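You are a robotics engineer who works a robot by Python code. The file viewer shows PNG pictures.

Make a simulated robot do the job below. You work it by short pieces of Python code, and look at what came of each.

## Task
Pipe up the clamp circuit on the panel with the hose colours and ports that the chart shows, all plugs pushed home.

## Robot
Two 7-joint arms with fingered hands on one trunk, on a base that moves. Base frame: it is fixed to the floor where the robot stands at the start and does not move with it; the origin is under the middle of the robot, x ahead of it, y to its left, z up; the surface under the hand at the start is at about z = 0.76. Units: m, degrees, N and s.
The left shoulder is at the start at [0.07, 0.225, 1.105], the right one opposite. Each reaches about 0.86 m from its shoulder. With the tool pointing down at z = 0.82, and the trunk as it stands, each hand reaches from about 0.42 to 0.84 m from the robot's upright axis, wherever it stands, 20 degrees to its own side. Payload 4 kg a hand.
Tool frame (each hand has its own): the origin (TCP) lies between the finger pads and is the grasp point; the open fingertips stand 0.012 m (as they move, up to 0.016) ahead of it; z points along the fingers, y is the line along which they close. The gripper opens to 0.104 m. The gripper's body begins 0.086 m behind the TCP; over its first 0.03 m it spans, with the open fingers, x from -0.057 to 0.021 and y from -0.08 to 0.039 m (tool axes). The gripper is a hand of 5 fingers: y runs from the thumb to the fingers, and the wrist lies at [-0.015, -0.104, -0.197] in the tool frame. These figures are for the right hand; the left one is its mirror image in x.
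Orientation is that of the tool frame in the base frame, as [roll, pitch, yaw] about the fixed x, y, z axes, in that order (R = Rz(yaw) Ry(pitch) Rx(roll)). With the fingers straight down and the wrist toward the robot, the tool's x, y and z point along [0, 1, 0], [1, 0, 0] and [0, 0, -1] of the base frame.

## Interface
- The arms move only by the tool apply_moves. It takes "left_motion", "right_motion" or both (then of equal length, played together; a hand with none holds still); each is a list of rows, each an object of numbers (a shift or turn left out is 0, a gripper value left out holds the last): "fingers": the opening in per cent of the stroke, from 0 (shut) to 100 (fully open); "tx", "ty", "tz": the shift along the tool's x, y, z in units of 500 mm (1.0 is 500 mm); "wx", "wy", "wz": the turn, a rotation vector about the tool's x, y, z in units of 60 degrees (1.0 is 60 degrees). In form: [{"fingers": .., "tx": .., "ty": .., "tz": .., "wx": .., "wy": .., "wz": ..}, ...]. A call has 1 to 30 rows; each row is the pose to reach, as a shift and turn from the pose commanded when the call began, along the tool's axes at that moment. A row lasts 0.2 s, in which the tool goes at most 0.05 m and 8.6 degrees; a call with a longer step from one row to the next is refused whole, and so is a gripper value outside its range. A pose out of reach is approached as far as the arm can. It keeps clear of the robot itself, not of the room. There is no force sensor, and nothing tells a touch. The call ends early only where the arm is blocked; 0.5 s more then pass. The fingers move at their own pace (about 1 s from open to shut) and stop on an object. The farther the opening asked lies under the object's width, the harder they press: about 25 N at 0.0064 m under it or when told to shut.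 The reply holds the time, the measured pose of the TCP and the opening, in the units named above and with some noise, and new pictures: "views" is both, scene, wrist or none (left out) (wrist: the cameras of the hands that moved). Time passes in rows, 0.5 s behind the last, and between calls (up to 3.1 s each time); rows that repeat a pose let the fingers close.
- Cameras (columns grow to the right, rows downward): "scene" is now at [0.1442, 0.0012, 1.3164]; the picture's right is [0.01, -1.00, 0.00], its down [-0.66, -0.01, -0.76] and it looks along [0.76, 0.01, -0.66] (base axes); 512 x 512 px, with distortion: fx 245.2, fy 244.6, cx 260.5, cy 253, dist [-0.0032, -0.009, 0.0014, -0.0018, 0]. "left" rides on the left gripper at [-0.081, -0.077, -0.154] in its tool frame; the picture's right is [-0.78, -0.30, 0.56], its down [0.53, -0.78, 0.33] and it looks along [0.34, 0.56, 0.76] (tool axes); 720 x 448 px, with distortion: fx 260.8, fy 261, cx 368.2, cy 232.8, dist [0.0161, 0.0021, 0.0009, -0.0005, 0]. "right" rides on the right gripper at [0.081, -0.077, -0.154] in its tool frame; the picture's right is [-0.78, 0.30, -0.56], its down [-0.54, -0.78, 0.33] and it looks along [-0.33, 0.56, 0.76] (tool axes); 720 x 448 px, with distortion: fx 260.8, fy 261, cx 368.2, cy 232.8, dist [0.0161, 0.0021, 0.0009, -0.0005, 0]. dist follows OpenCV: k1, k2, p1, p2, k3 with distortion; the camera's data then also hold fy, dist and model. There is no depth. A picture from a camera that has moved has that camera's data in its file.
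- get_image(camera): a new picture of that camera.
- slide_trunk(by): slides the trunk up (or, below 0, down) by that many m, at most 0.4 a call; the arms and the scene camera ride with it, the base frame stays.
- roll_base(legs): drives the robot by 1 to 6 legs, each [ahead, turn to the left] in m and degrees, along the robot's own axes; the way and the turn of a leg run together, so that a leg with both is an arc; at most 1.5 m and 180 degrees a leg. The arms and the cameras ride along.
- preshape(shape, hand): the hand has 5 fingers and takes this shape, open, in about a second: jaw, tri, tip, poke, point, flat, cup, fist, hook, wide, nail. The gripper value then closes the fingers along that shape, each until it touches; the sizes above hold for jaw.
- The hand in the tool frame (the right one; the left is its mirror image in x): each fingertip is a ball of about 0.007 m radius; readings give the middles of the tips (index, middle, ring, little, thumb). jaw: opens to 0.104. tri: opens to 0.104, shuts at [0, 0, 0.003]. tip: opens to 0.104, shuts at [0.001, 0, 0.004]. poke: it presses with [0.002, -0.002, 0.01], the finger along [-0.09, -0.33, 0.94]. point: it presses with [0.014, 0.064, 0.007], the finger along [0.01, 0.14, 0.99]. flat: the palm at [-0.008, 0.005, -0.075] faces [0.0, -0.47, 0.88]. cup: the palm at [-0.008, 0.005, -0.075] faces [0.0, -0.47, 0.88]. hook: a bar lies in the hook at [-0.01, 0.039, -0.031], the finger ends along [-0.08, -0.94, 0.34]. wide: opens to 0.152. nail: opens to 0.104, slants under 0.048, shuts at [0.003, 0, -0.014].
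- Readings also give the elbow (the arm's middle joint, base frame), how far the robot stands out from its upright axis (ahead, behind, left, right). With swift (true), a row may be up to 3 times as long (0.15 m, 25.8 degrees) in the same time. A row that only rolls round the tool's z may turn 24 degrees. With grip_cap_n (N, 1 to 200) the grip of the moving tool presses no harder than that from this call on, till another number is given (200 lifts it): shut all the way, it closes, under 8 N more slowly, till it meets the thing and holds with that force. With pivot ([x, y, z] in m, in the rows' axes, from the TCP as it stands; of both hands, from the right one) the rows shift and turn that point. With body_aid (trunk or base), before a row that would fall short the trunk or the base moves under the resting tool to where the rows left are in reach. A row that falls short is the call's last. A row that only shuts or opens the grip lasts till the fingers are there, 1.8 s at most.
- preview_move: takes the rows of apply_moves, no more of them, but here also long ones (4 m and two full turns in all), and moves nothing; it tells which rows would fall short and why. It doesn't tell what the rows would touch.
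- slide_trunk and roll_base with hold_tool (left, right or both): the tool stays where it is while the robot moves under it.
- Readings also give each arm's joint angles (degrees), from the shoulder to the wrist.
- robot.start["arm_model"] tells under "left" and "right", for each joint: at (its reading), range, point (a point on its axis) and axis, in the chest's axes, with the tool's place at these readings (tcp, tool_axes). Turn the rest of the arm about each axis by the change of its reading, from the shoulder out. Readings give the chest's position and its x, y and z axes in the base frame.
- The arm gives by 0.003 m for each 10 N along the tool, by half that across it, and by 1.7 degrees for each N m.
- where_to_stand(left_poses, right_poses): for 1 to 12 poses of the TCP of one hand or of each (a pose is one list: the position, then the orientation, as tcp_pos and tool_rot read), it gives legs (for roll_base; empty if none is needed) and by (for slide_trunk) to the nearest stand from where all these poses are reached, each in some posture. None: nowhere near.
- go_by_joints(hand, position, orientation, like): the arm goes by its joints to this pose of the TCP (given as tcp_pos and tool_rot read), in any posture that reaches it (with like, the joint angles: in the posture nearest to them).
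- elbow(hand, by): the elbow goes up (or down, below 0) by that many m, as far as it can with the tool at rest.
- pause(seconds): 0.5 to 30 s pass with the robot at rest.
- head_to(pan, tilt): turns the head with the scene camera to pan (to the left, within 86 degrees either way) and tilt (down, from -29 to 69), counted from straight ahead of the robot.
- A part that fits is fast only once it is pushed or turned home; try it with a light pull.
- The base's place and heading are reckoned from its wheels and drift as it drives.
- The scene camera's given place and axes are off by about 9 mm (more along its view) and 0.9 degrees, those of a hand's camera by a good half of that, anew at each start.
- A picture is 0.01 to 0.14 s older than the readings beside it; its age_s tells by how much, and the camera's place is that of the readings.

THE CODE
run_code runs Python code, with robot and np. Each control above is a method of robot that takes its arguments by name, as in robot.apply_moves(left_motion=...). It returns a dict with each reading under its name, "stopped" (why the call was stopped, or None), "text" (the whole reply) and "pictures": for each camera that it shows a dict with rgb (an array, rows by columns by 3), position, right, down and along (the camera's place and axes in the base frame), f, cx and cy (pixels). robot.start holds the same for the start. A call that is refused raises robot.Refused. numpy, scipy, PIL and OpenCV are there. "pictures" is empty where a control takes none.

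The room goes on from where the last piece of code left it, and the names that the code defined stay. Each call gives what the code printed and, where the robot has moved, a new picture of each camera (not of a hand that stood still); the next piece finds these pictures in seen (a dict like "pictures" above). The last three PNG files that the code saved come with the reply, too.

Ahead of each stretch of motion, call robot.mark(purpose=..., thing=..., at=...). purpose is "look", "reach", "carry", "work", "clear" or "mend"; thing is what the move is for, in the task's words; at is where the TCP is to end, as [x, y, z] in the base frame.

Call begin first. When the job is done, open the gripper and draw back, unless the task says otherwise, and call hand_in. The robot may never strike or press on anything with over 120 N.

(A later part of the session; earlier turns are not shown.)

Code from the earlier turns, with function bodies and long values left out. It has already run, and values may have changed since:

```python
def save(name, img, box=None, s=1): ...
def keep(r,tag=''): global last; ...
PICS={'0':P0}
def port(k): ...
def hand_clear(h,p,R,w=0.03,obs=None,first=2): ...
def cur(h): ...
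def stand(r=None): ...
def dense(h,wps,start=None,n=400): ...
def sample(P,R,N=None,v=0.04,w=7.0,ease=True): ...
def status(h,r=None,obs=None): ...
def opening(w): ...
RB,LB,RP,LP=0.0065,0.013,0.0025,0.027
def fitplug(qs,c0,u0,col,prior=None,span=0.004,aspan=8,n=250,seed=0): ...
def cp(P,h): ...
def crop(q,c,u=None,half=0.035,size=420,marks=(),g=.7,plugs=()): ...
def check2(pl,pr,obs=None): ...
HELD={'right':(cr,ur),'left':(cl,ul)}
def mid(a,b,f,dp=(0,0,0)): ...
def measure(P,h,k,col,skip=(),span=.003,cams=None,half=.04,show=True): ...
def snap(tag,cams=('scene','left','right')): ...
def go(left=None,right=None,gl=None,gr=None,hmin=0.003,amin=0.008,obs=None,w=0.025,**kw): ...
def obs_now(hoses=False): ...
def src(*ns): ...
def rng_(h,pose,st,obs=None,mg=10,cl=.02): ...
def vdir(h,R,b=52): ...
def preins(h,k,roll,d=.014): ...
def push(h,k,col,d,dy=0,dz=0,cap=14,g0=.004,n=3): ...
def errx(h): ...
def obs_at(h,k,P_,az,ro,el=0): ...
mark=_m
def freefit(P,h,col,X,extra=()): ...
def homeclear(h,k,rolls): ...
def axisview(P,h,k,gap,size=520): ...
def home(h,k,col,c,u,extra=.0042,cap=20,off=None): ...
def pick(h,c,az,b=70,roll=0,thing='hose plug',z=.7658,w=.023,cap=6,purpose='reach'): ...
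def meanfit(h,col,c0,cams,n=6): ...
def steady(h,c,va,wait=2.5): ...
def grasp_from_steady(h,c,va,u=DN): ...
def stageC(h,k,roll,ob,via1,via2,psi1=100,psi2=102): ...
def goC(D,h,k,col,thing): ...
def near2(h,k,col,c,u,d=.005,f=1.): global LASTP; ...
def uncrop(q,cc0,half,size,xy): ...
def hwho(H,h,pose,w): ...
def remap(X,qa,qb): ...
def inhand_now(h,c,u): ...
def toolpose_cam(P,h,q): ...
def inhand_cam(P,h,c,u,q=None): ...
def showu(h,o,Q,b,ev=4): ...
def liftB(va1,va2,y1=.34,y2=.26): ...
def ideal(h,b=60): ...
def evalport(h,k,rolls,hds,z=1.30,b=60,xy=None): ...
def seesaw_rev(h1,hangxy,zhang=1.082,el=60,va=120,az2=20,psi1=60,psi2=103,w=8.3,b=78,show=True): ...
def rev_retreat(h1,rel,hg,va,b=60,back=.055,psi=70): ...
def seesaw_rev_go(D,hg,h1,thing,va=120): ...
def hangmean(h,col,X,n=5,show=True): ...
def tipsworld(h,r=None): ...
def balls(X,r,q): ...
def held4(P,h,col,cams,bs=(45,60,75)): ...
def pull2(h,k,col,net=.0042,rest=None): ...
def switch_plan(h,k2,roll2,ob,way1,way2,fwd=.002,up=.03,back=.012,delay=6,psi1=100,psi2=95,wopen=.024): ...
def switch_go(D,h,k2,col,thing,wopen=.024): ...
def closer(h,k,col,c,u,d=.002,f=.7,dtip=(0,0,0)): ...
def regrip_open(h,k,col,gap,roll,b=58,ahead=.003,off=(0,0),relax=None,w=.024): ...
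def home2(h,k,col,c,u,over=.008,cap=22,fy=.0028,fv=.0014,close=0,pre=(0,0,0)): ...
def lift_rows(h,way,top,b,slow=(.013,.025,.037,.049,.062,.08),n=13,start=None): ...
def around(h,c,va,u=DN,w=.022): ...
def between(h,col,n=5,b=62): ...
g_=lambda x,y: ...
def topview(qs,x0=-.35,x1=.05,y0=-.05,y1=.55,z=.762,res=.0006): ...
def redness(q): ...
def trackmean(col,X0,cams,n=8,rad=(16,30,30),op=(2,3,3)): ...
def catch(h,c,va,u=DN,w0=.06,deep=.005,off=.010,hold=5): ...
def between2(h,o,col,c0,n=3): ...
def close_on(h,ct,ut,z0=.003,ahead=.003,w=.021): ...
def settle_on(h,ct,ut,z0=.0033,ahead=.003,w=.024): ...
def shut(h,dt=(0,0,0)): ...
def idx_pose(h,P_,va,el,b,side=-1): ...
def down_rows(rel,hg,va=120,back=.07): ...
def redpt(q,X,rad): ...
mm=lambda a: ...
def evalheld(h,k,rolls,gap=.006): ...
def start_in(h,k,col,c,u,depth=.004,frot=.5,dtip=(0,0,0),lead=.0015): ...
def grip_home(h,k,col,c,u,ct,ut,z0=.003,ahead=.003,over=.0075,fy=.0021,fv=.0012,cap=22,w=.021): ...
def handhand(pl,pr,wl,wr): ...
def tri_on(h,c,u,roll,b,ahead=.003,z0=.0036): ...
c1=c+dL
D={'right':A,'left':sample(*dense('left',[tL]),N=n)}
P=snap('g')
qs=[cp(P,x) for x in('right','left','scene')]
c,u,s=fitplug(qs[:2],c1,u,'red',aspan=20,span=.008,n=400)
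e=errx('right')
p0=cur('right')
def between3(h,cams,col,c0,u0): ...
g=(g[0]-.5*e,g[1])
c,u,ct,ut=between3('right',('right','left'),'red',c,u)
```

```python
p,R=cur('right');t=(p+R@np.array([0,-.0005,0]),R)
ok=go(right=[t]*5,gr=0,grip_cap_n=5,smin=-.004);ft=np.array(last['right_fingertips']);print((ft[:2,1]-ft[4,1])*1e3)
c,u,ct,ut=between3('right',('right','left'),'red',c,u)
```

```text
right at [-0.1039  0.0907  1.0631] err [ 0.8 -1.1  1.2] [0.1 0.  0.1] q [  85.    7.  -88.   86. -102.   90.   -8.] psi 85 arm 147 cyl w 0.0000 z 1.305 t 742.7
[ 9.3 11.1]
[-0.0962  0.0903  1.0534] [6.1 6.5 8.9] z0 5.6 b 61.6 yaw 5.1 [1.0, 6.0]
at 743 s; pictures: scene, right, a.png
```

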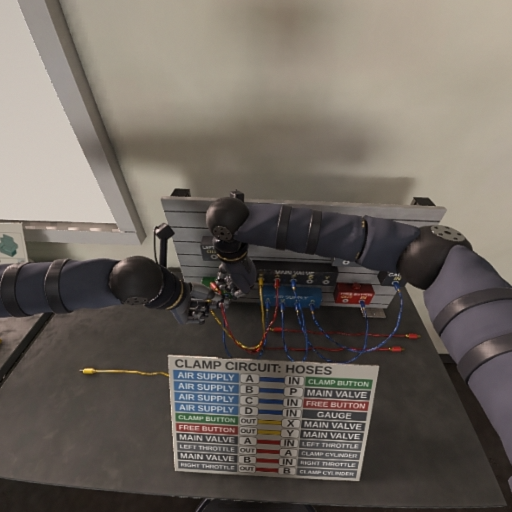

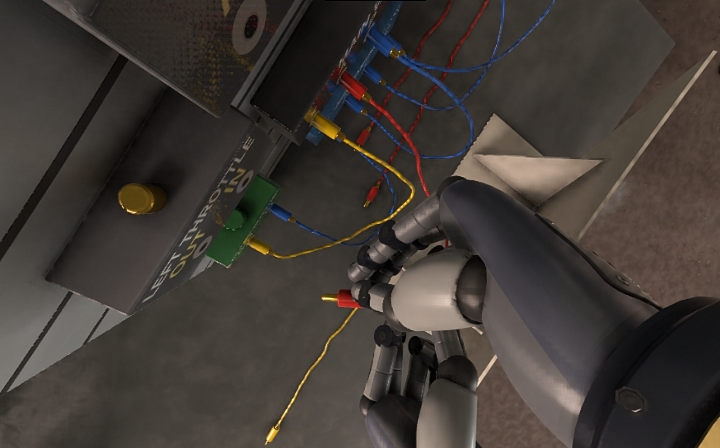

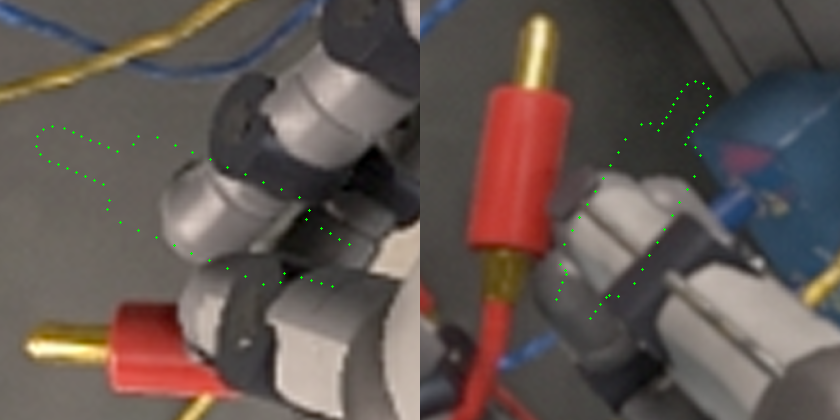

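```python
ok=go(right=[cur('right')]*3,gr=opening(.024),smin=-.004)
c,u,ct,ut=between3('right',('right','left','scene'),'red',np.array([-.1006,.0934,1.0597]),np.array([.96,.244,-.135]))
P=PICS['g'];T_=tipsworld('right');qs=[cp(P,x) for x in('left','scene')]
save('b.png',np.hstack([crop(q,c,half=.035,size=640,g=.6,marks=[balls(x,.007,q) for x in T_[[0,1,4]]],plugs=[(c,u)]) for q in qs]))
```

```text
right at [-0.1039  0.0907  1.0631] err [ 0.5 -0.7  1.2] [0.1 0.  0.1] q [  85.    7.  -88.   86. -102.   90.   -8.] psi 85 arm 148 cyl w 0.0237 z 1.305 t 744.3
[-0.103   0.1006  1.0551] [-0.6 -2.9 12.9] z0 13.3 b 55.2 yaw -0.1 [68.0, 54.0, 43.0]
at 744 s; pictures: scene, right, a.png, b.png
```

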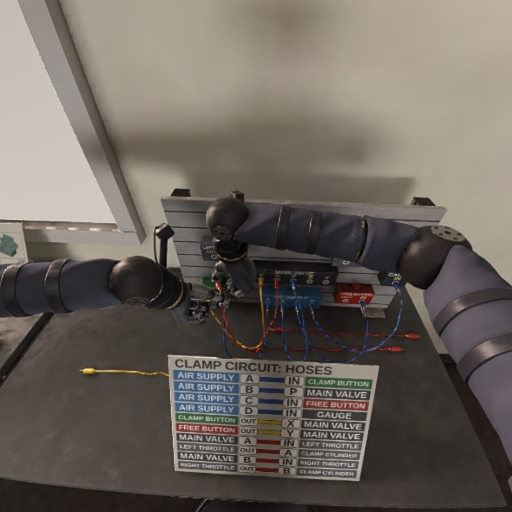

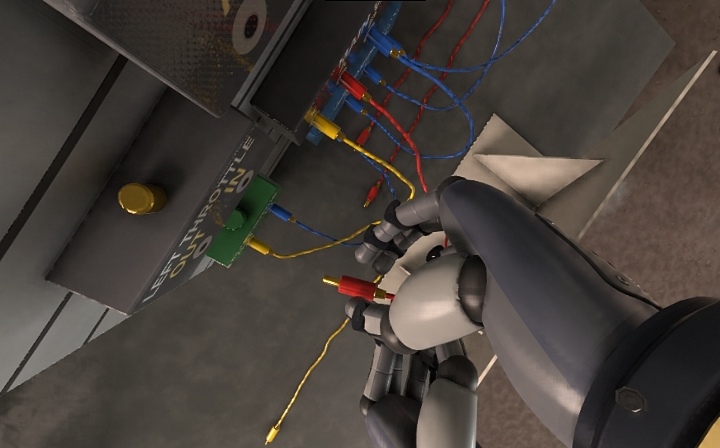

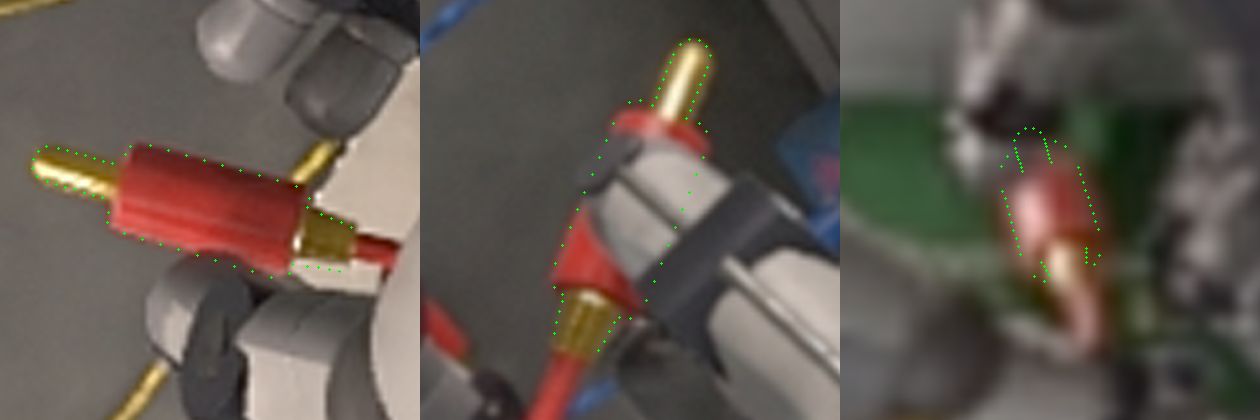

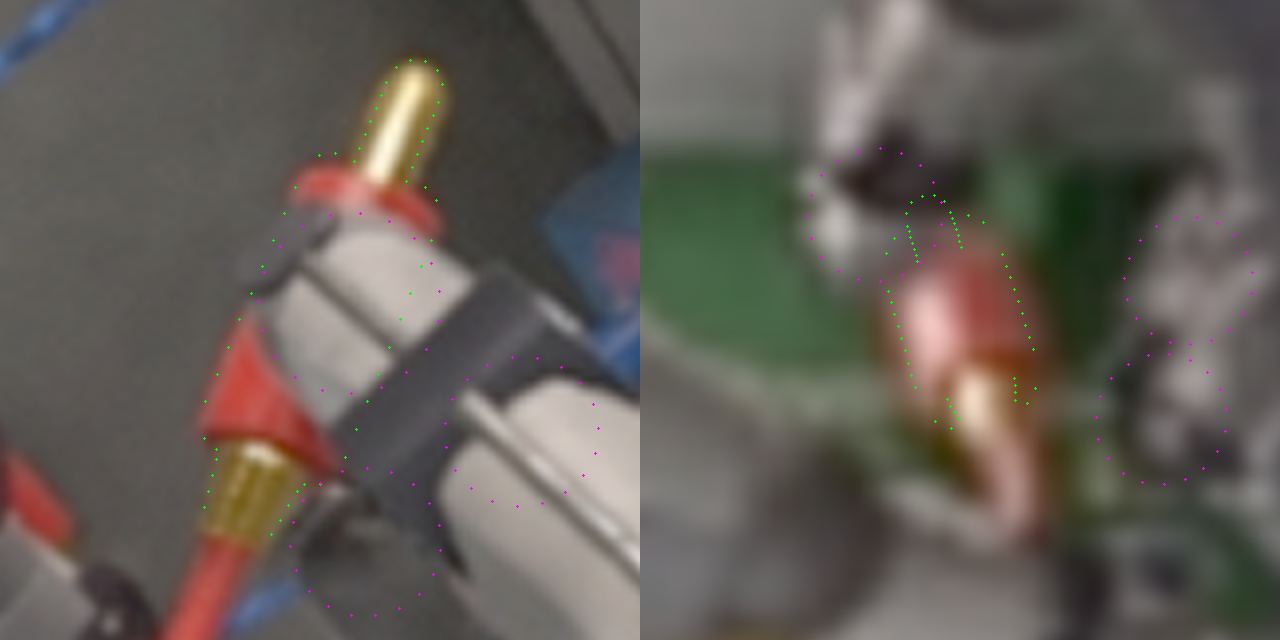

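```python
print(c,u)
for b_ in(46,50,54,58):
    print(b_,[(ro,handhand(cur('left'),tri_on('right',c,u,ro,b_,z0=.002),.0,.021)) for ro in(20,30,40,50,60)])
for ro in(30,45): g=tri_on('right',c,u,ro,52,z0=.002);print(rng_('right',g,stand()),hand_clear('right',*g,.022,obs_now()))
```

```text
[-0.103   0.1006  1.0551] [ 0.8793  0.3331 -0.3403]
46 [(20, (-8, 4, 14)), (30, (-7, 4, 14)), (40, (-6, 4, 14)), (50, (-6, 4, 14)), (60, (-6, 4, 14))]
50 [(20, (-4, 4, 14)), (30, (-3, 4, 14)), (40, (-3, 4, 14)), (50, (-2, 4, 14)), (60, (-2, 4, 14))]
54 [(20, (0, 4, 14)), (30, (0, 4, 14)), (40, (0, 4, 14)), (50, (1, 4, 14)), (60, (1, 4, 14))]
58 [(20, (2, 4, 14)), (30, (3, 4, 14)), (40, (4, 4, 14)), (50, (5, 4, 14)), (60, (5, 0, 7))]
76..144(e84) (np.float64(0.08434837927476842), 'lt', np.int64(2))
56..148(e89) (np.float64(0.0675275111977844), 'cyl', np.int64(22))
at 744 s; pictures: none, as the robot has not moved
```

```python
g=tri_on('right',c,u,52,57,z0=.002);g=(g[0]-.7*errx('right'),g[1]);p0=cur('right');print(handhand(cur('left'),g,0,.022))
ok=go(right=[mid(p0,g,f) for f in(.3,.65,.9,1)],gr=opening(.023),smin=-.01,w=.022)
c,u,ct,ut=between3('right',('right','left'),'red',c,u)
```

```text
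(3, 4, 14)
right at [-0.1062  0.0986  1.0566] err [ 0.3 -0.8  1.5] [-0.1  0.2  0. ] q [  80.   11.  -84.   87. -100.   83.   -9.] psi 80 arm 128 cyl w 0.0234 z 1.305 t 745.6
[-0.1031  0.1002  1.0544] [2.7 0.6 3.5] z0 1.8 b 57.8 yaw -2.6 [69.0, 49.0]
at 746 s; pictures: scene, right, a.png
```

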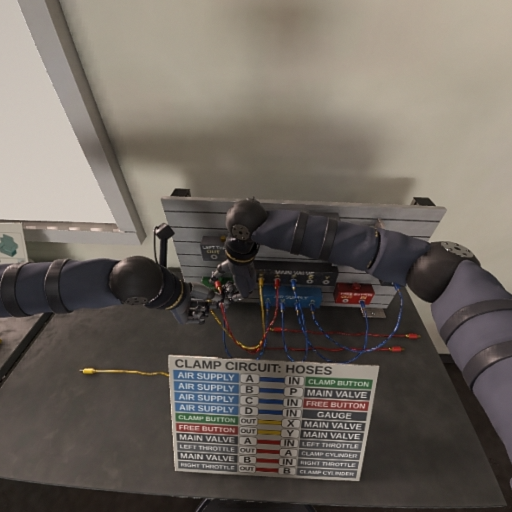

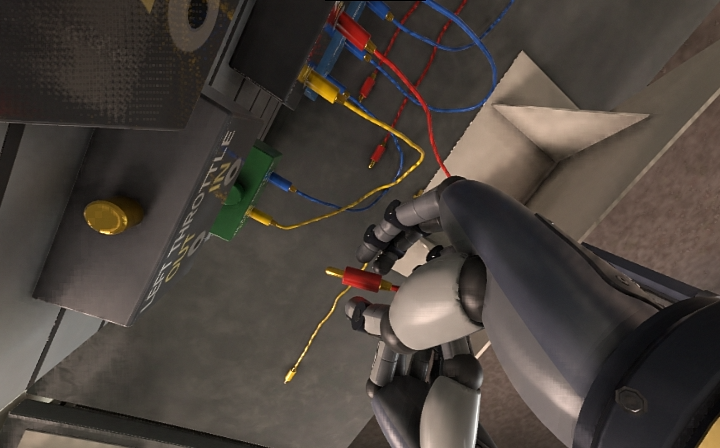

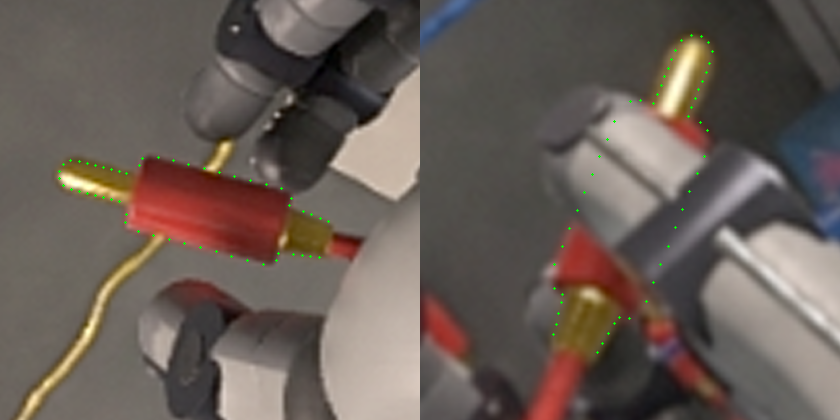

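```python
c=np.array([-0.1031,0.1002,1.0544]);u=np.array([.88,.33,-.34]);u/=np.linalg.norm(u)
c,u,ct,ut=between3('right',('right','left'),'red',c,u)
P=snap('g');save('b.png',np.vstack([cp(P,'right')['rgb'],cp(P,'left')['rgb']]))
status()
print(last['right_fingertips'],last['left_fingertips'])
```

```text
[-0.1031  0.1003  1.0543] [2.7 0.6 3.6] z0 1.9 b 57.8 yaw -2.4 [69.0, 47.0]
Traceback (most recent call last):
  File "code373", line 4, in <module>
    status()
    ~~~~~~^^
TypeError: status() missing 1 required positional argument: 'h'
at 746 s; pictures: a.png, b.png
```

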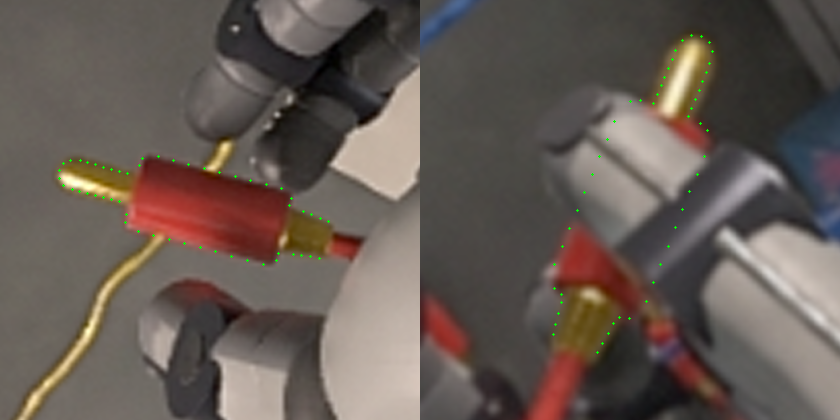

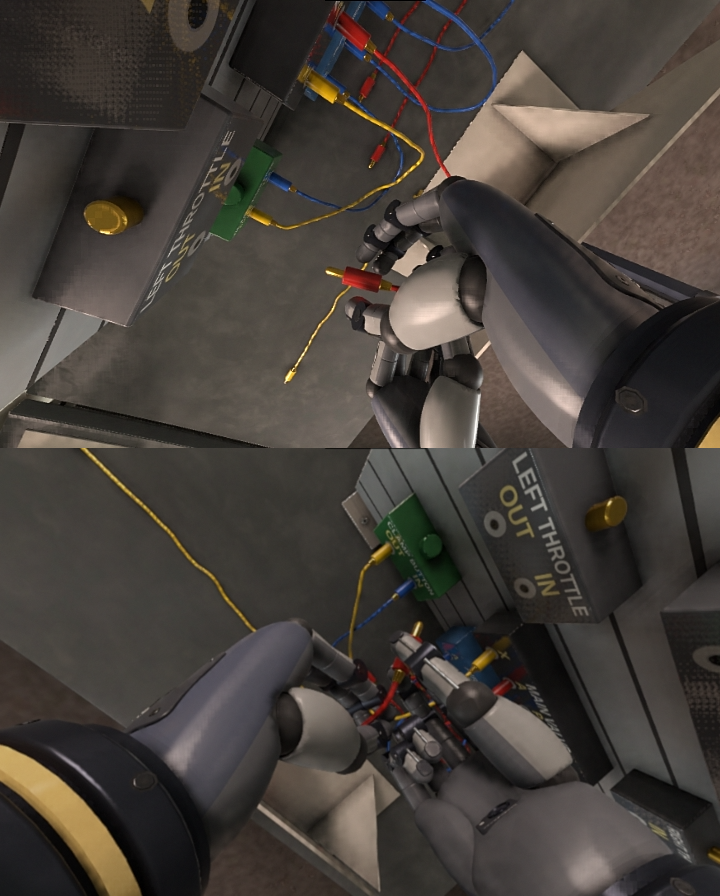

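```python
t=cur('right');mark('mend','take the red plug with the right hand',t[0])
ok=go(right=[t]*5,gr=0,grip_cap_n=3,smin=-.01);ft=np.array(last['right_fingertips'])
print('index %.1f middle %.1f'%((ft[0,1]-ft[4,1])*1e3,(ft[1,1]-ft[4,1])*1e3),ft[[0,1,4]].tolist())
c,u,ct,ut=between3('right',('right','left'),'red',c,u)
```

```text
right at [-0.1062  0.0986  1.0566] err [ 0.1 -1.2  1.2] [-0.1  0.2  0.1] q [  80.   11.  -84.   87. -100.   83.   -9.] psi 80 arm 128 cyl w 0.0054 z 1.305 t 747.5
index 22.4 middle 22.5 [[0.0089, 0.0096, 0.0042], [-0.0084, 0.0097, 0.0043], [-0.0001, -0.0128, 0.0035]]
[-0.1031  0.1018  1.0554] [ 2.8 -1.5  4.1] z0 2.3 b 56.9 yaw -3.3 [60.0, 54.0]
at 748 s; pictures: scene, right, a.png
```

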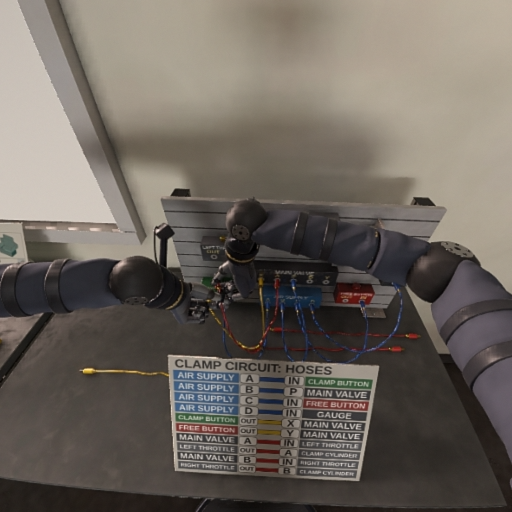

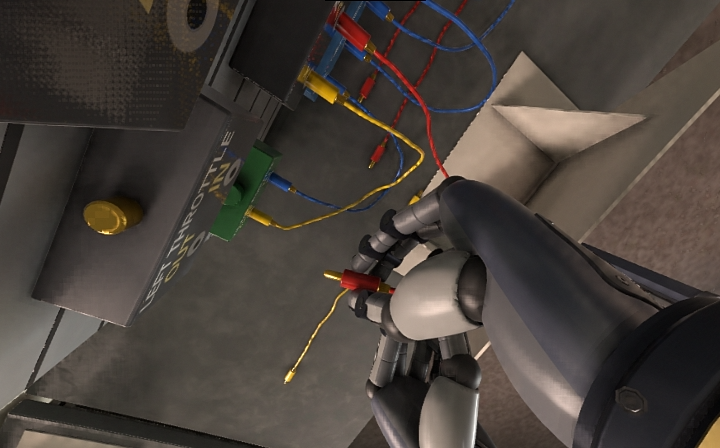

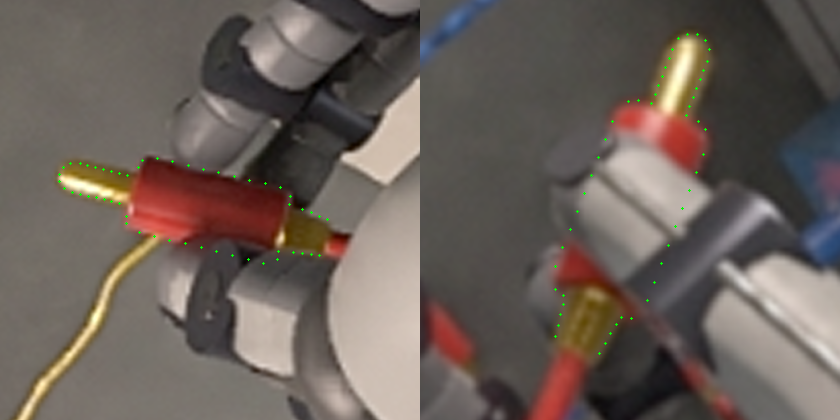

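```python
HELD['right']=(ct,ut)
evalheld('right','LI',[25,35,45,52],gap=0.)
homeclear('right','LI',[25,35,45])
ob=obs_at('left','LI',[-.115,.175,0.0],29,48);print(ob[0],cur('left')[0],rng_('left',ob,stand()))
print('left v',vdir('left',cur('left')[1],54),'z',cur('left')[1][:,2],'y',cur('left')[1][:,1])
print(preins('right','LI',40)[0],cur('right')[0]);print(last['left_fingertips'],last['left_grip_width'])
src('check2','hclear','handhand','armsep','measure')
```

```text
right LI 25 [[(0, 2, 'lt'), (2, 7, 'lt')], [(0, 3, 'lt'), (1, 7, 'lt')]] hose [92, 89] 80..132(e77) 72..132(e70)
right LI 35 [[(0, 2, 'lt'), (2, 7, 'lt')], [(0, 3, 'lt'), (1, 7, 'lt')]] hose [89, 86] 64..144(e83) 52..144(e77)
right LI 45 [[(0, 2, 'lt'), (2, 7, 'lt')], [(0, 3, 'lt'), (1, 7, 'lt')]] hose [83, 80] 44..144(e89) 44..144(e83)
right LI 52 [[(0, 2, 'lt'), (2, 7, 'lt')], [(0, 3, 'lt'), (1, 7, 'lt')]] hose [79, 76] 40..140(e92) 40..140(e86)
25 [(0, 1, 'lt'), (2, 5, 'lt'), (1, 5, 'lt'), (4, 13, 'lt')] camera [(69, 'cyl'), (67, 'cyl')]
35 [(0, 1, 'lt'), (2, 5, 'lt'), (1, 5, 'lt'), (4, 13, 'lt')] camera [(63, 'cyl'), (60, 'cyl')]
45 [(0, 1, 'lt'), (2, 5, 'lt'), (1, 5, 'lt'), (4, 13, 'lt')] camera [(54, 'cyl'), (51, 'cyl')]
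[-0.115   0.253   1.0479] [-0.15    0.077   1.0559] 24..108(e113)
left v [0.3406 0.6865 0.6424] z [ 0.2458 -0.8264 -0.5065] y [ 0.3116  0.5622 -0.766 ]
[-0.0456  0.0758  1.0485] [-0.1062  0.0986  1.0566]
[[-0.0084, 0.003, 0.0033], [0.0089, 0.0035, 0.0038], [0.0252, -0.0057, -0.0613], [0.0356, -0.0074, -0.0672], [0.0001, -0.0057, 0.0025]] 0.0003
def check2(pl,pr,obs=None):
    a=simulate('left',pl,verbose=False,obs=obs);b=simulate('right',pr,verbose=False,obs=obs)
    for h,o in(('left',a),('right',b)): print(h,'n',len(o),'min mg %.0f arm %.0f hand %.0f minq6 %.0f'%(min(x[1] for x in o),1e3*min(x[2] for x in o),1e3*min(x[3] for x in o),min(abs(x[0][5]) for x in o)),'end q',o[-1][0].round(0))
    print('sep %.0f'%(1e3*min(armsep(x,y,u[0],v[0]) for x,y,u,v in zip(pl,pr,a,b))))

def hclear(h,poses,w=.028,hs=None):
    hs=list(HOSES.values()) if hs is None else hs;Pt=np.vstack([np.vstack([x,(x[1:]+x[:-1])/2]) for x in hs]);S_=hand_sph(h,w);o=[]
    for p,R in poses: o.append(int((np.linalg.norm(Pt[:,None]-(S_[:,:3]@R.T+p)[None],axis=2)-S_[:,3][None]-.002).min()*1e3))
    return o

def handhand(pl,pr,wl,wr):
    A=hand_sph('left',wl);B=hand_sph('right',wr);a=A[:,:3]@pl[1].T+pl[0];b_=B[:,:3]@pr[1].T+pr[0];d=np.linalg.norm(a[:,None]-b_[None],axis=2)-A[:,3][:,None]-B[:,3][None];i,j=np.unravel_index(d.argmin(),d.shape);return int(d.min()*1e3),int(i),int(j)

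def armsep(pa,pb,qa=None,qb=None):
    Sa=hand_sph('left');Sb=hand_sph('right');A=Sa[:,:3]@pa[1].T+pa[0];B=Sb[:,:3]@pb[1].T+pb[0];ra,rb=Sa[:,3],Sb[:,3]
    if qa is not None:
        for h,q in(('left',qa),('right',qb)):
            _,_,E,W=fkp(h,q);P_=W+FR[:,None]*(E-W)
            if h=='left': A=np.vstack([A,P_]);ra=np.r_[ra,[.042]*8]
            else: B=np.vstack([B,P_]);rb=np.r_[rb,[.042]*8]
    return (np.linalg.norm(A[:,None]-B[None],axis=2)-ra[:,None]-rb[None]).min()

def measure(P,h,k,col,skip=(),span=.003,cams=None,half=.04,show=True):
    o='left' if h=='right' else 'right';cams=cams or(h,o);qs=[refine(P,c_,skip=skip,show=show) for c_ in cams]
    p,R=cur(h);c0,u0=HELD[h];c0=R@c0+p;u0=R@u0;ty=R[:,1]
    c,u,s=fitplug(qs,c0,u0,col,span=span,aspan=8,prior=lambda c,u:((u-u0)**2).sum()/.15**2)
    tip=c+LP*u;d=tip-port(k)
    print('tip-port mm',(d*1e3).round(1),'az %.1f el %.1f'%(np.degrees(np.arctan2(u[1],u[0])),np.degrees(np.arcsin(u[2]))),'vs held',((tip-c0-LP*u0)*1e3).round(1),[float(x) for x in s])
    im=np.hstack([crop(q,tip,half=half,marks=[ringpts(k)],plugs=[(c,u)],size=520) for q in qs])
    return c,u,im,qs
at 748 s; pictures: none, as the robot has not moved
```

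```python
pl,Rl=cur('left');pr=cur('right')
for nm,dv in(('v',vdir('left',Rl,54)),('-z',-Rl[:,2]),('mix',(-Rl[:,2]+np.array([-.3,0,0]))/1.1)):
    print(nm,[handhand((pl+dv*s,Rl),pr,.014,.013) for s in(0,.005,.01,.02,.03,.05)])
ob=obs_at('left','LI',[-.115,.175,0.0],29,48)
w1=(pl+.035*(-Rl[:,2])+[-.003,0,0],Rl);t2=preins('right','LI',40)
d1=dense('left',[w1,ob],start=(pl,Rl));A=[(pl,Rl)]*2+sample(*d1,v=.03)
d2=dense('right',[mid(cur('right'),t2,.6,(0,0,.003)),t2]);B=[cur('right')]*5+sample(*d2,v=.02,N=len(A)-5)
print(len(A),len(B));check2(A,B);print([handhand(a,b,.014,.013)[0] for a,b in zip(A,B)])
print([int(1e3*hand_clear('left',*x,.014,obs_now())[0]) for x in A]);print([x[0].round(3).tolist() for x in A])
```

```text
v [(0, 4, 14), (1, 4, 14), (0, 1, 14), (0, 1, 12), (3, 1, 12), (5, 0, 4)]
-z [(0, 4, 14), (3, 1, 14), (3, 1, 14), (6, 1, 14), (12, 1, 14), (29, 1, 14)]
mix [(0, 4, 14), (3, 1, 14), (4, 1, 14), (8, 1, 14), (15, 1, 14), (32, 1, 14)]
11 12
left n 11 min mg 45 arm 173 hand 55 minq6 49 end q [ 82.  74. -95. 113. -99.  49. -54.]
right n 12 min mg 24 arm 128 hand 37 minq6 83 end q [  78.    6.  -86.   86. -126.   91.   15.]
sep -3
[0, 0, 2, 11, 34, 53, 77, 101, 124, 143, 152]
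[54, 54, 55, 57, 57, 66, 82, 100, 121, 137, 135]
[[-0.15, 0.077, 1.056], [-0.15, 0.077, 1.056], [-0.154, 0.084, 1.062], [-0.161, 0.099, 1.072], [-0.161, 0.126, 1.073], [-0.159, 0.154, 1.072], [-0.153, 0.181, 1.07], [-0.143, 0.206, 1.065], [-0.131, 0.23, 1.057], [-0.12, 0.246, 1.051], [-0.115, 0.253, 1.048]]
at 748 s; pictures: none, as the robot has not moved
```

```python
A=A+[A[-1]]*(len(B)-len(A))
mark('carry','red plug to LEFT THROTTLE IN',t2[0])
if go(left=A,right=B,gl=opening(.014),gr=0,hmin=-.002,smin=-.01,w=.014):
    P=snap('m1');c,u,im,qs=measure(P,'right','LI','red');save('a.png',im);inhand_cam(P,'right',c,u,q=qs[0])
```

```text
left at [-0.115   0.253   1.0479] err [ 0.3  0.2 -0.6] [ 0.1 -0.2 -0.3] q [  88.   74. -102.  113.  -97.   47.  -54.] psi 98 arm 243 chart w 0.0130 z 1.300 t 750.9
right at [-0.0456  0.0758  1.0485] err [ 0.1 -1.  -0.7] [-0.1 -0.   0.2] q [  84.    6.  -93.   87. -120.   86.   18.] psi 88 arm 139 cyl w 0.0071 z 1.300 t 750.9
right CA LO LI MB shift [-1.2 -0.6 -0.2] [ 0.   -0.13  0.02] res 0.08
left LO shift [-0.6 -0.1 -0.2] [ 0.    0.01 -0.01] res 0.01
tip-port mm [-14.3  -2.   -1.9] az -1.3 el -1.9 vs held [-0.3 -2.  -1.9] [64.0, 62.0]
in hand [ 2.9 -0.9  5. ] z0 3.1 b 56.2 yaw -0.8 tips(i,m,t) s [ 4.4 -9.9 -2.3] v [ 4.  -5.7  0.8] y [ 10.5  10.6 -11.9] hand-cmd [-0.9 -1.4 -0.1]
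at 751 s; pictures: scene, right, left, a.png
```

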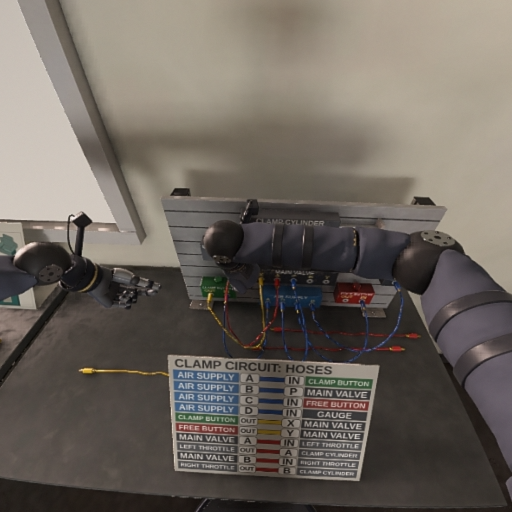

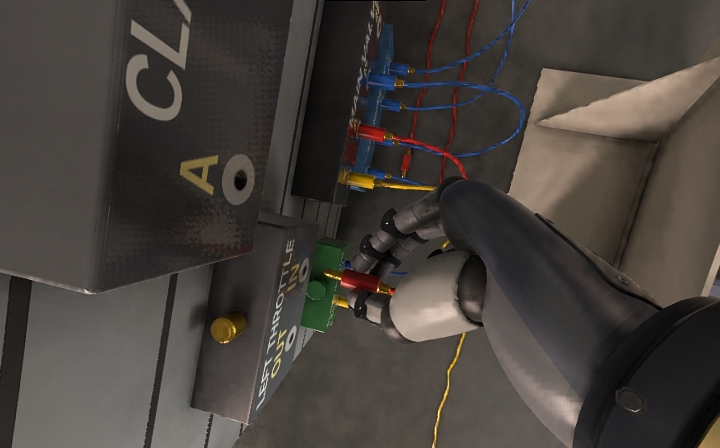

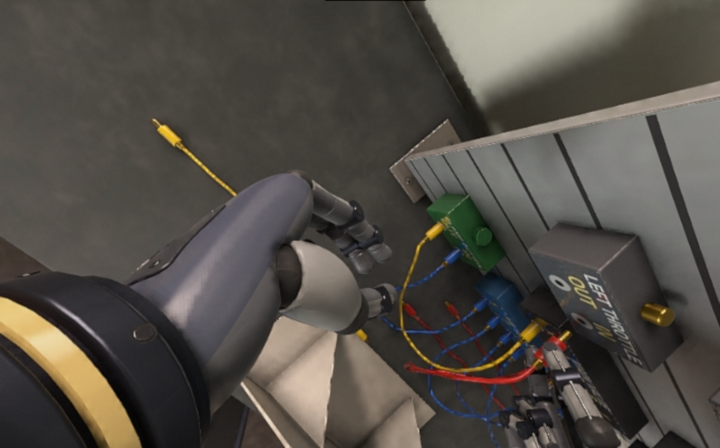

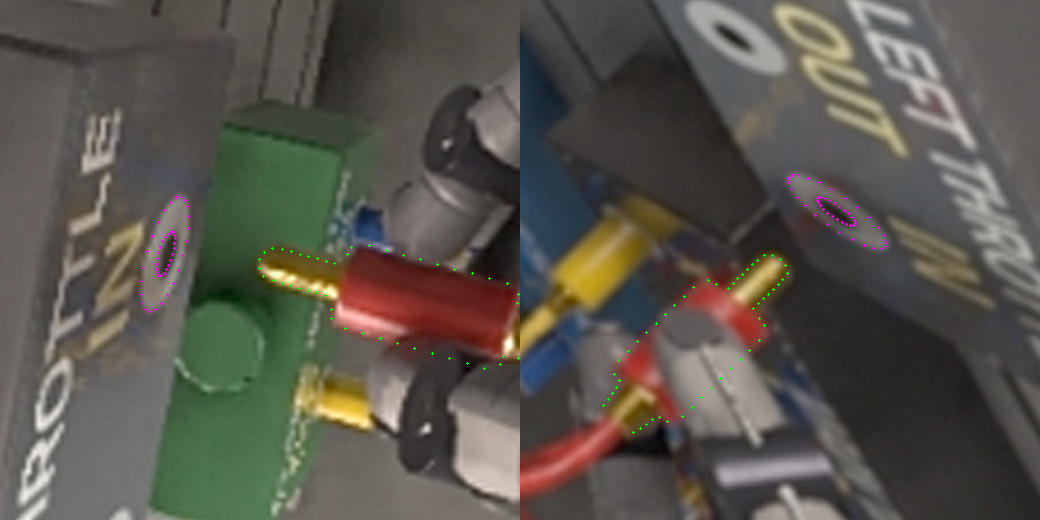

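```python
r=near2('right','LI','red',c,u)
if r: c,u=r;print(((c+LP*u-port('LI'))*1e3).round(1),u.round(3))
```

```text
right at [-0.0364  0.0771  1.0493] err [ 0.2 -0.2 -0.4] [-0.  -0.1 -0. ] q [  84.    6.  -94.   86. -122.   85.   17.] psi 89 arm 136 cyl w 0.0071 z 1.300 t 751.8
track [ 0.4 -0.5 -0.2] ncc 0.98
track [ 0.  -0.   0.1] ncc 0.98
ball-port mm [-7.3 -0.2 -0.5] az -0.4 el 0.2 [60.0, 55.0]
[-4.9 -0.2 -0.4] [ 1.    -0.004  0.002]
at 752 s; pictures: scene, right, a.png
```

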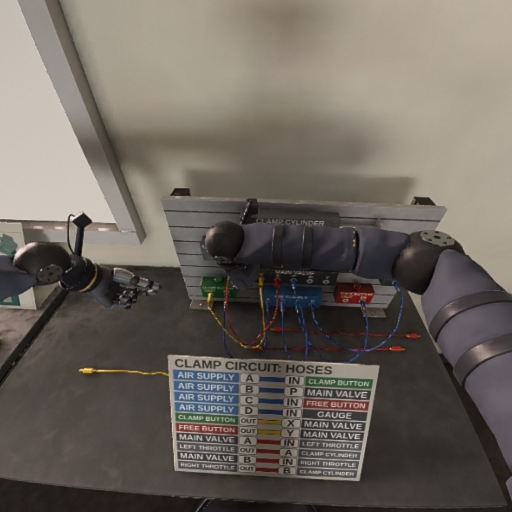

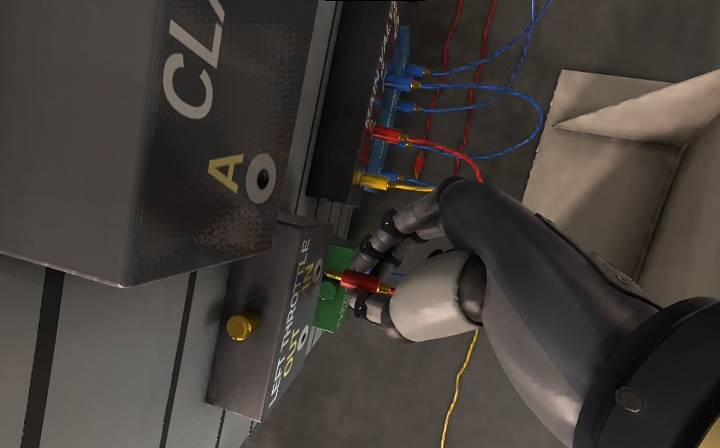

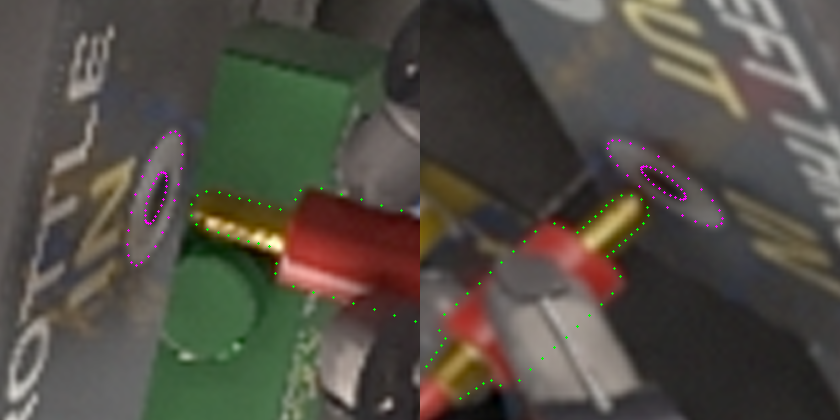

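```python
c,u=start_in('right','LI','red',c,u,depth=.0105)
```

```text
right at [-0.021   0.0783  1.0508] err [-2.1 -0.5  0.3] [-0.1 -0.1 -0.2] q [  84.    5.  -93.   82. -121.   84.   14.] psi 89 arm 126 cyl w 0.0063 z 1.301 t 753.7
track [-0.1  0.  -0.2] ncc 0.91
track [-0.  0. -0.] ncc 0.96
LI gap 8.9 az -3.1 el -1.2 centre off [1.5 0.6] [40.0, 40.0]
track [-0.1  0.  -0.2] ncc 0.91
track [ 0.  0. -0.] ncc 0.96
track [-0.1  0.1 -0.2] ncc 0.91
track [-0.  0. -0.] ncc 0.96
in hand [-0.2 -0.3  3.5] z0 3.6 b 57.2 yaw 2.2 tips(i,m,t) s [ 8.2 -6.9 -2.2] v [ 4.5 -5.5 -0.1] y [ 11.5   9.7 -12.4] hand-cmd [-2.7 -1.  -0.2]
at 754 s; pictures: scene, right, a.png
```

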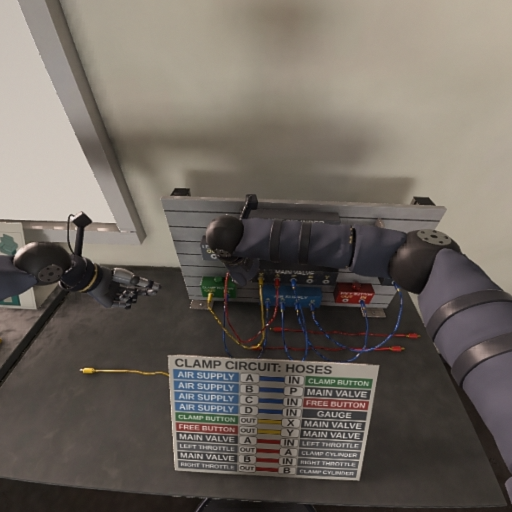

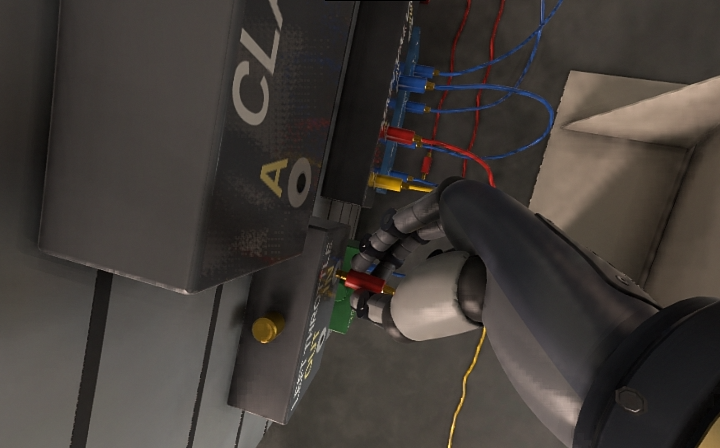

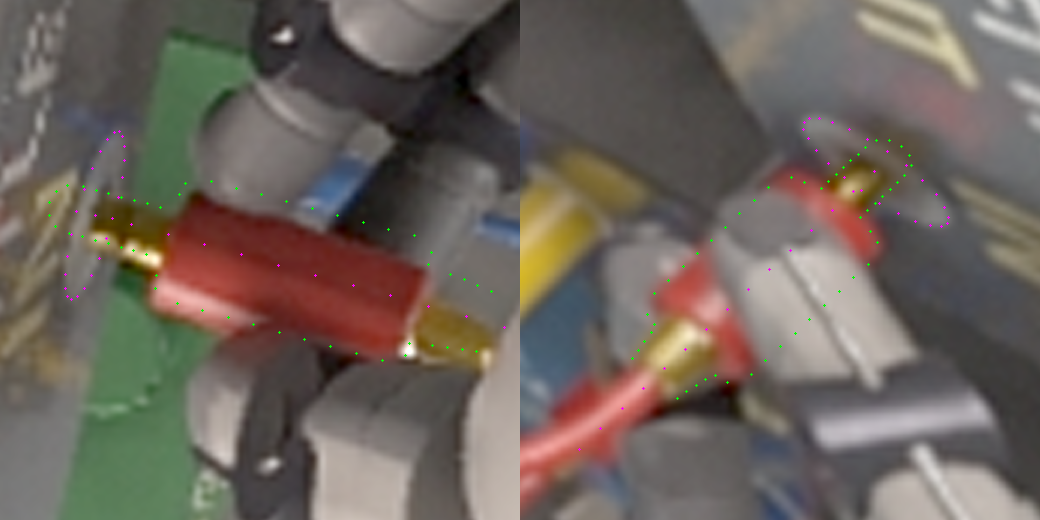

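```python
c,u=push('right','LI','red',.0045,dy=-.0008,dz=-.0004,cap=10,g0=.005,n=3)
P=PICS['e'];inhand_cam(P,'right',c,u)
```

```text
right at [-0.0165  0.0775  1.0504] err [-3.9 -1.   0.5] [-0.1 -0.  -0.1] q [  84.    5.  -93.   82. -121.   84.   14.] psi 89 arm 123 cyl w 0.0062 z 1.301 t 754.5
track [ 0.8  0.  -0.1] ncc 0.89
track [ 0.  0. -0.] ncc 0.96
LI gap 5.9 az -0.7 el -1.9 centre off [0.4 0.8] [34.0, 38.0]
track [ 0.8  0.  -0.1] ncc 0.89
track [ 0.  0. -0.] ncc 0.96
in hand [-0.4 -0.2  3.4] z0 3.7 b 55.1 yaw 0.8 tips(i,m,t) s [ 7.6 -6.4 -0.8] v [ 3.7 -4.9  0.2] y [ 10.2   8.8 -12. ] hand-cmd [-4.  -1.2  0.4]
at 755 s; pictures: scene, a.png
```

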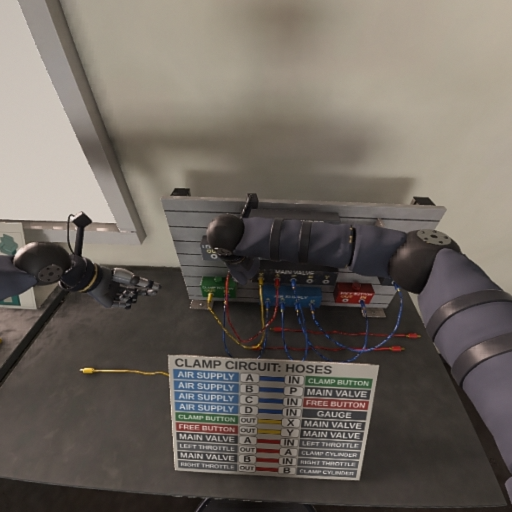

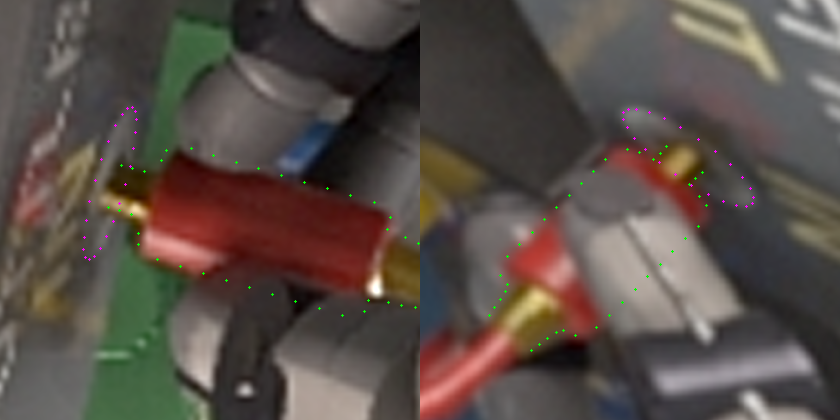

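```python
print(last['time'],cur('right')[0],errx('right'))
r=regrip_open('right','LI','red',.0059,40,b=57,ahead=.003,off=(.0012,0),w=.021)
if r: c,u,ct,ut=r
```

```text
754.5 [-0.0165  0.0775  1.0504] [-0.0039 -0.001   0.0005]
right at [-0.0239  0.0773  1.0502] err [-1.1 -1.4 -0.8] [-0.1  0.  -0.1] q [  84.    6.  -93.   84. -122.   83.   14.] psi 89 arm 127 cyl w 0.0203 z 1.301 t 756.2
track [ 0.8  0.1 -0.4] ncc 0.90
track [ 0.4  0.3 -0.1] ncc 0.95
LI gap 6.3 az 0.2 el 0.5 centre off [ 0.  -0.2] [52.0, 33.0]
track [ 0.8  0.1 -0.4] ncc 0.90
track [ 0.4  0.3 -0.1] ncc 0.95
in hand [ 3.2 -0.5  4.9] z0 2.9 b 57.2 yaw -0.4 tips(i,m,t) s [  4.1 -10.3  -3.6] v [ 3.2 -5.  -0.1] y [ 19.   17.6 -18.5] hand-cmd [-0.8 -1.2 -1. ]
at 756 s; pictures: scene, right, a.png
```

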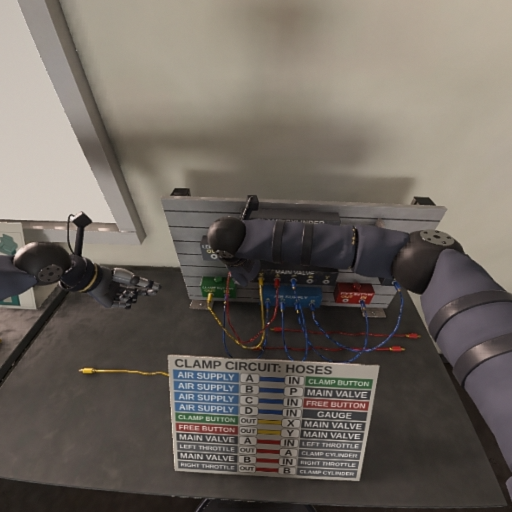

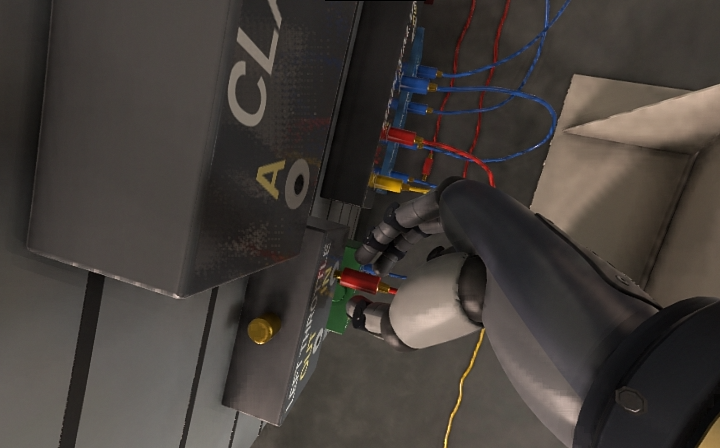

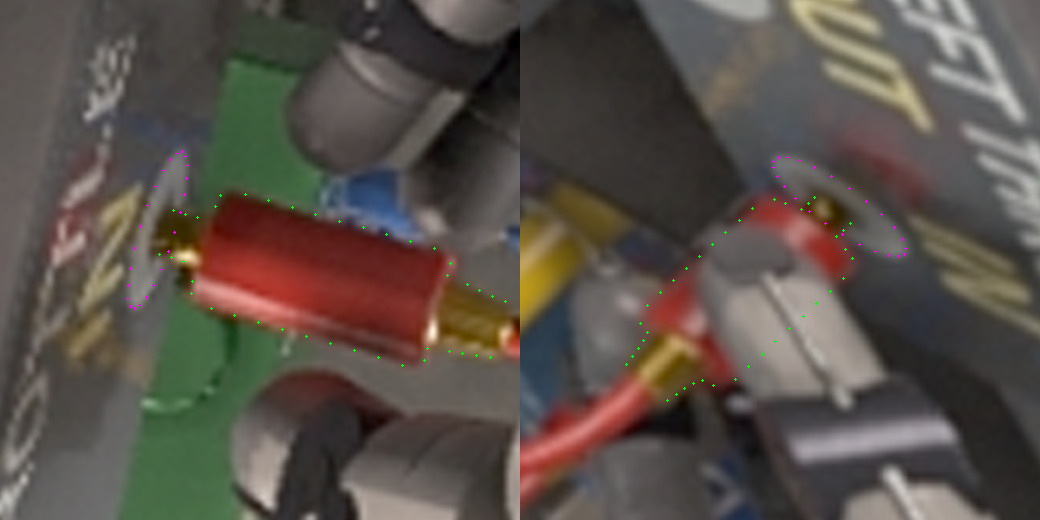

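```python
rest=errx('right').copy()
c,u=grip_home('right','LI','red',c,u,ct,ut)
```

```text
right at [-0.0232  0.0773  1.0503] err [ 0.2 -1.9  0.3] [-0.1 -0.  -0.2] q [  84.    6.  -93.   83. -122.   83.   14.] psi 89 arm 126 cyl w 0.0048 z 1.301 t 758.0
gaps [21.3 20.6]
right at [-0.0094  0.0797  1.0509] err [-4.9 -2.6  0.2] [-0.1  0.2 -0.3] q [  84.    5.  -93.   80. -121.   82.   12.] psi 89 arm 117 cyl w 0.0057 z 1.302 t 759.4
track [-0.1 -0.3 -0.5] ncc 0.82
track [-0.8 -0.3  0. ] ncc 0.96
LI gap 0.5 az 0.2 el 2.0 centre off [ 0.2 -0.7] [20.0, 25.0]
track [-0.1 -0.3 -0.5] ncc 0.82
track [-0.8 -0.3  0. ] ncc 0.96
track [-0.1 -0.3 -0.5] ncc 0.82
track [-0.8 -0.3  0. ] ncc 0.96
in hand [-0.3  1.   4.3] z0 4.5 b 58.3 yaw -1.6 tips(i,m,t) s [ 6.4 -7.4 -1.9] v [ 4.6 -4.5  1. ] y [  9.1   8.4 -10.9] hand-cmd [-6.2 -3.1 -0.2]
at 759 s; pictures: scene, right, a.png
```

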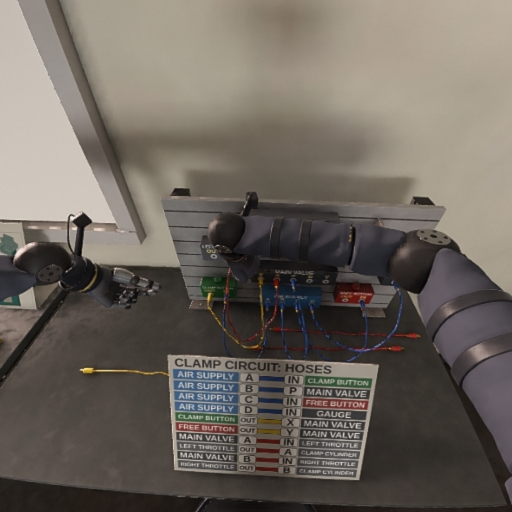

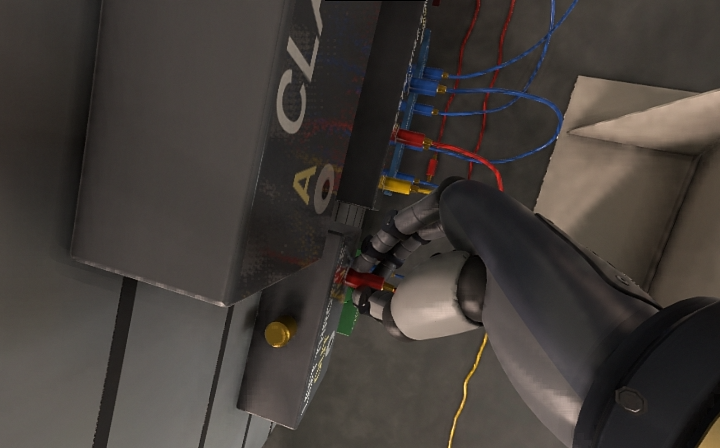

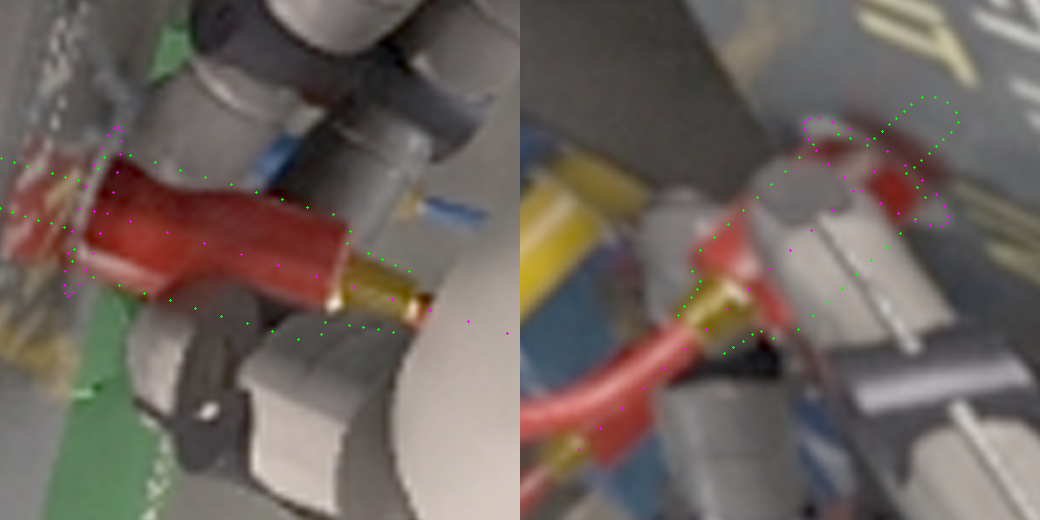

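```python
c,u=pull2('right','LI','red',net=.004,rest=(0,-.001,0));print(errx('right'))
```

```text
right at [-0.0187  0.0781  1.0511] err [ 2.1 -1.1  0.4] [ 0.  -0.2 -0.5] q [  84.    6.  -93.   82. -122.   83.   13.] psi 89 arm 121 cyl w 0.0050 z 1.301 t 760.3
track [ 1.3 -0.4 -0.5] ncc 0.84
track [ 0.3  0.2 -0.1] ncc 0.94
LI gap 0.5 az 0.7 el 1.6 centre off [-0.1 -0.5] [20.0, 30.0]
track [ 1.3 -0.4 -0.5] ncc 0.85
track [ 0.3  0.2 -0.1] ncc 0.94
[ 0.0021 -0.0011  0.0004]
at 760 s; pictures: scene, a.png
```

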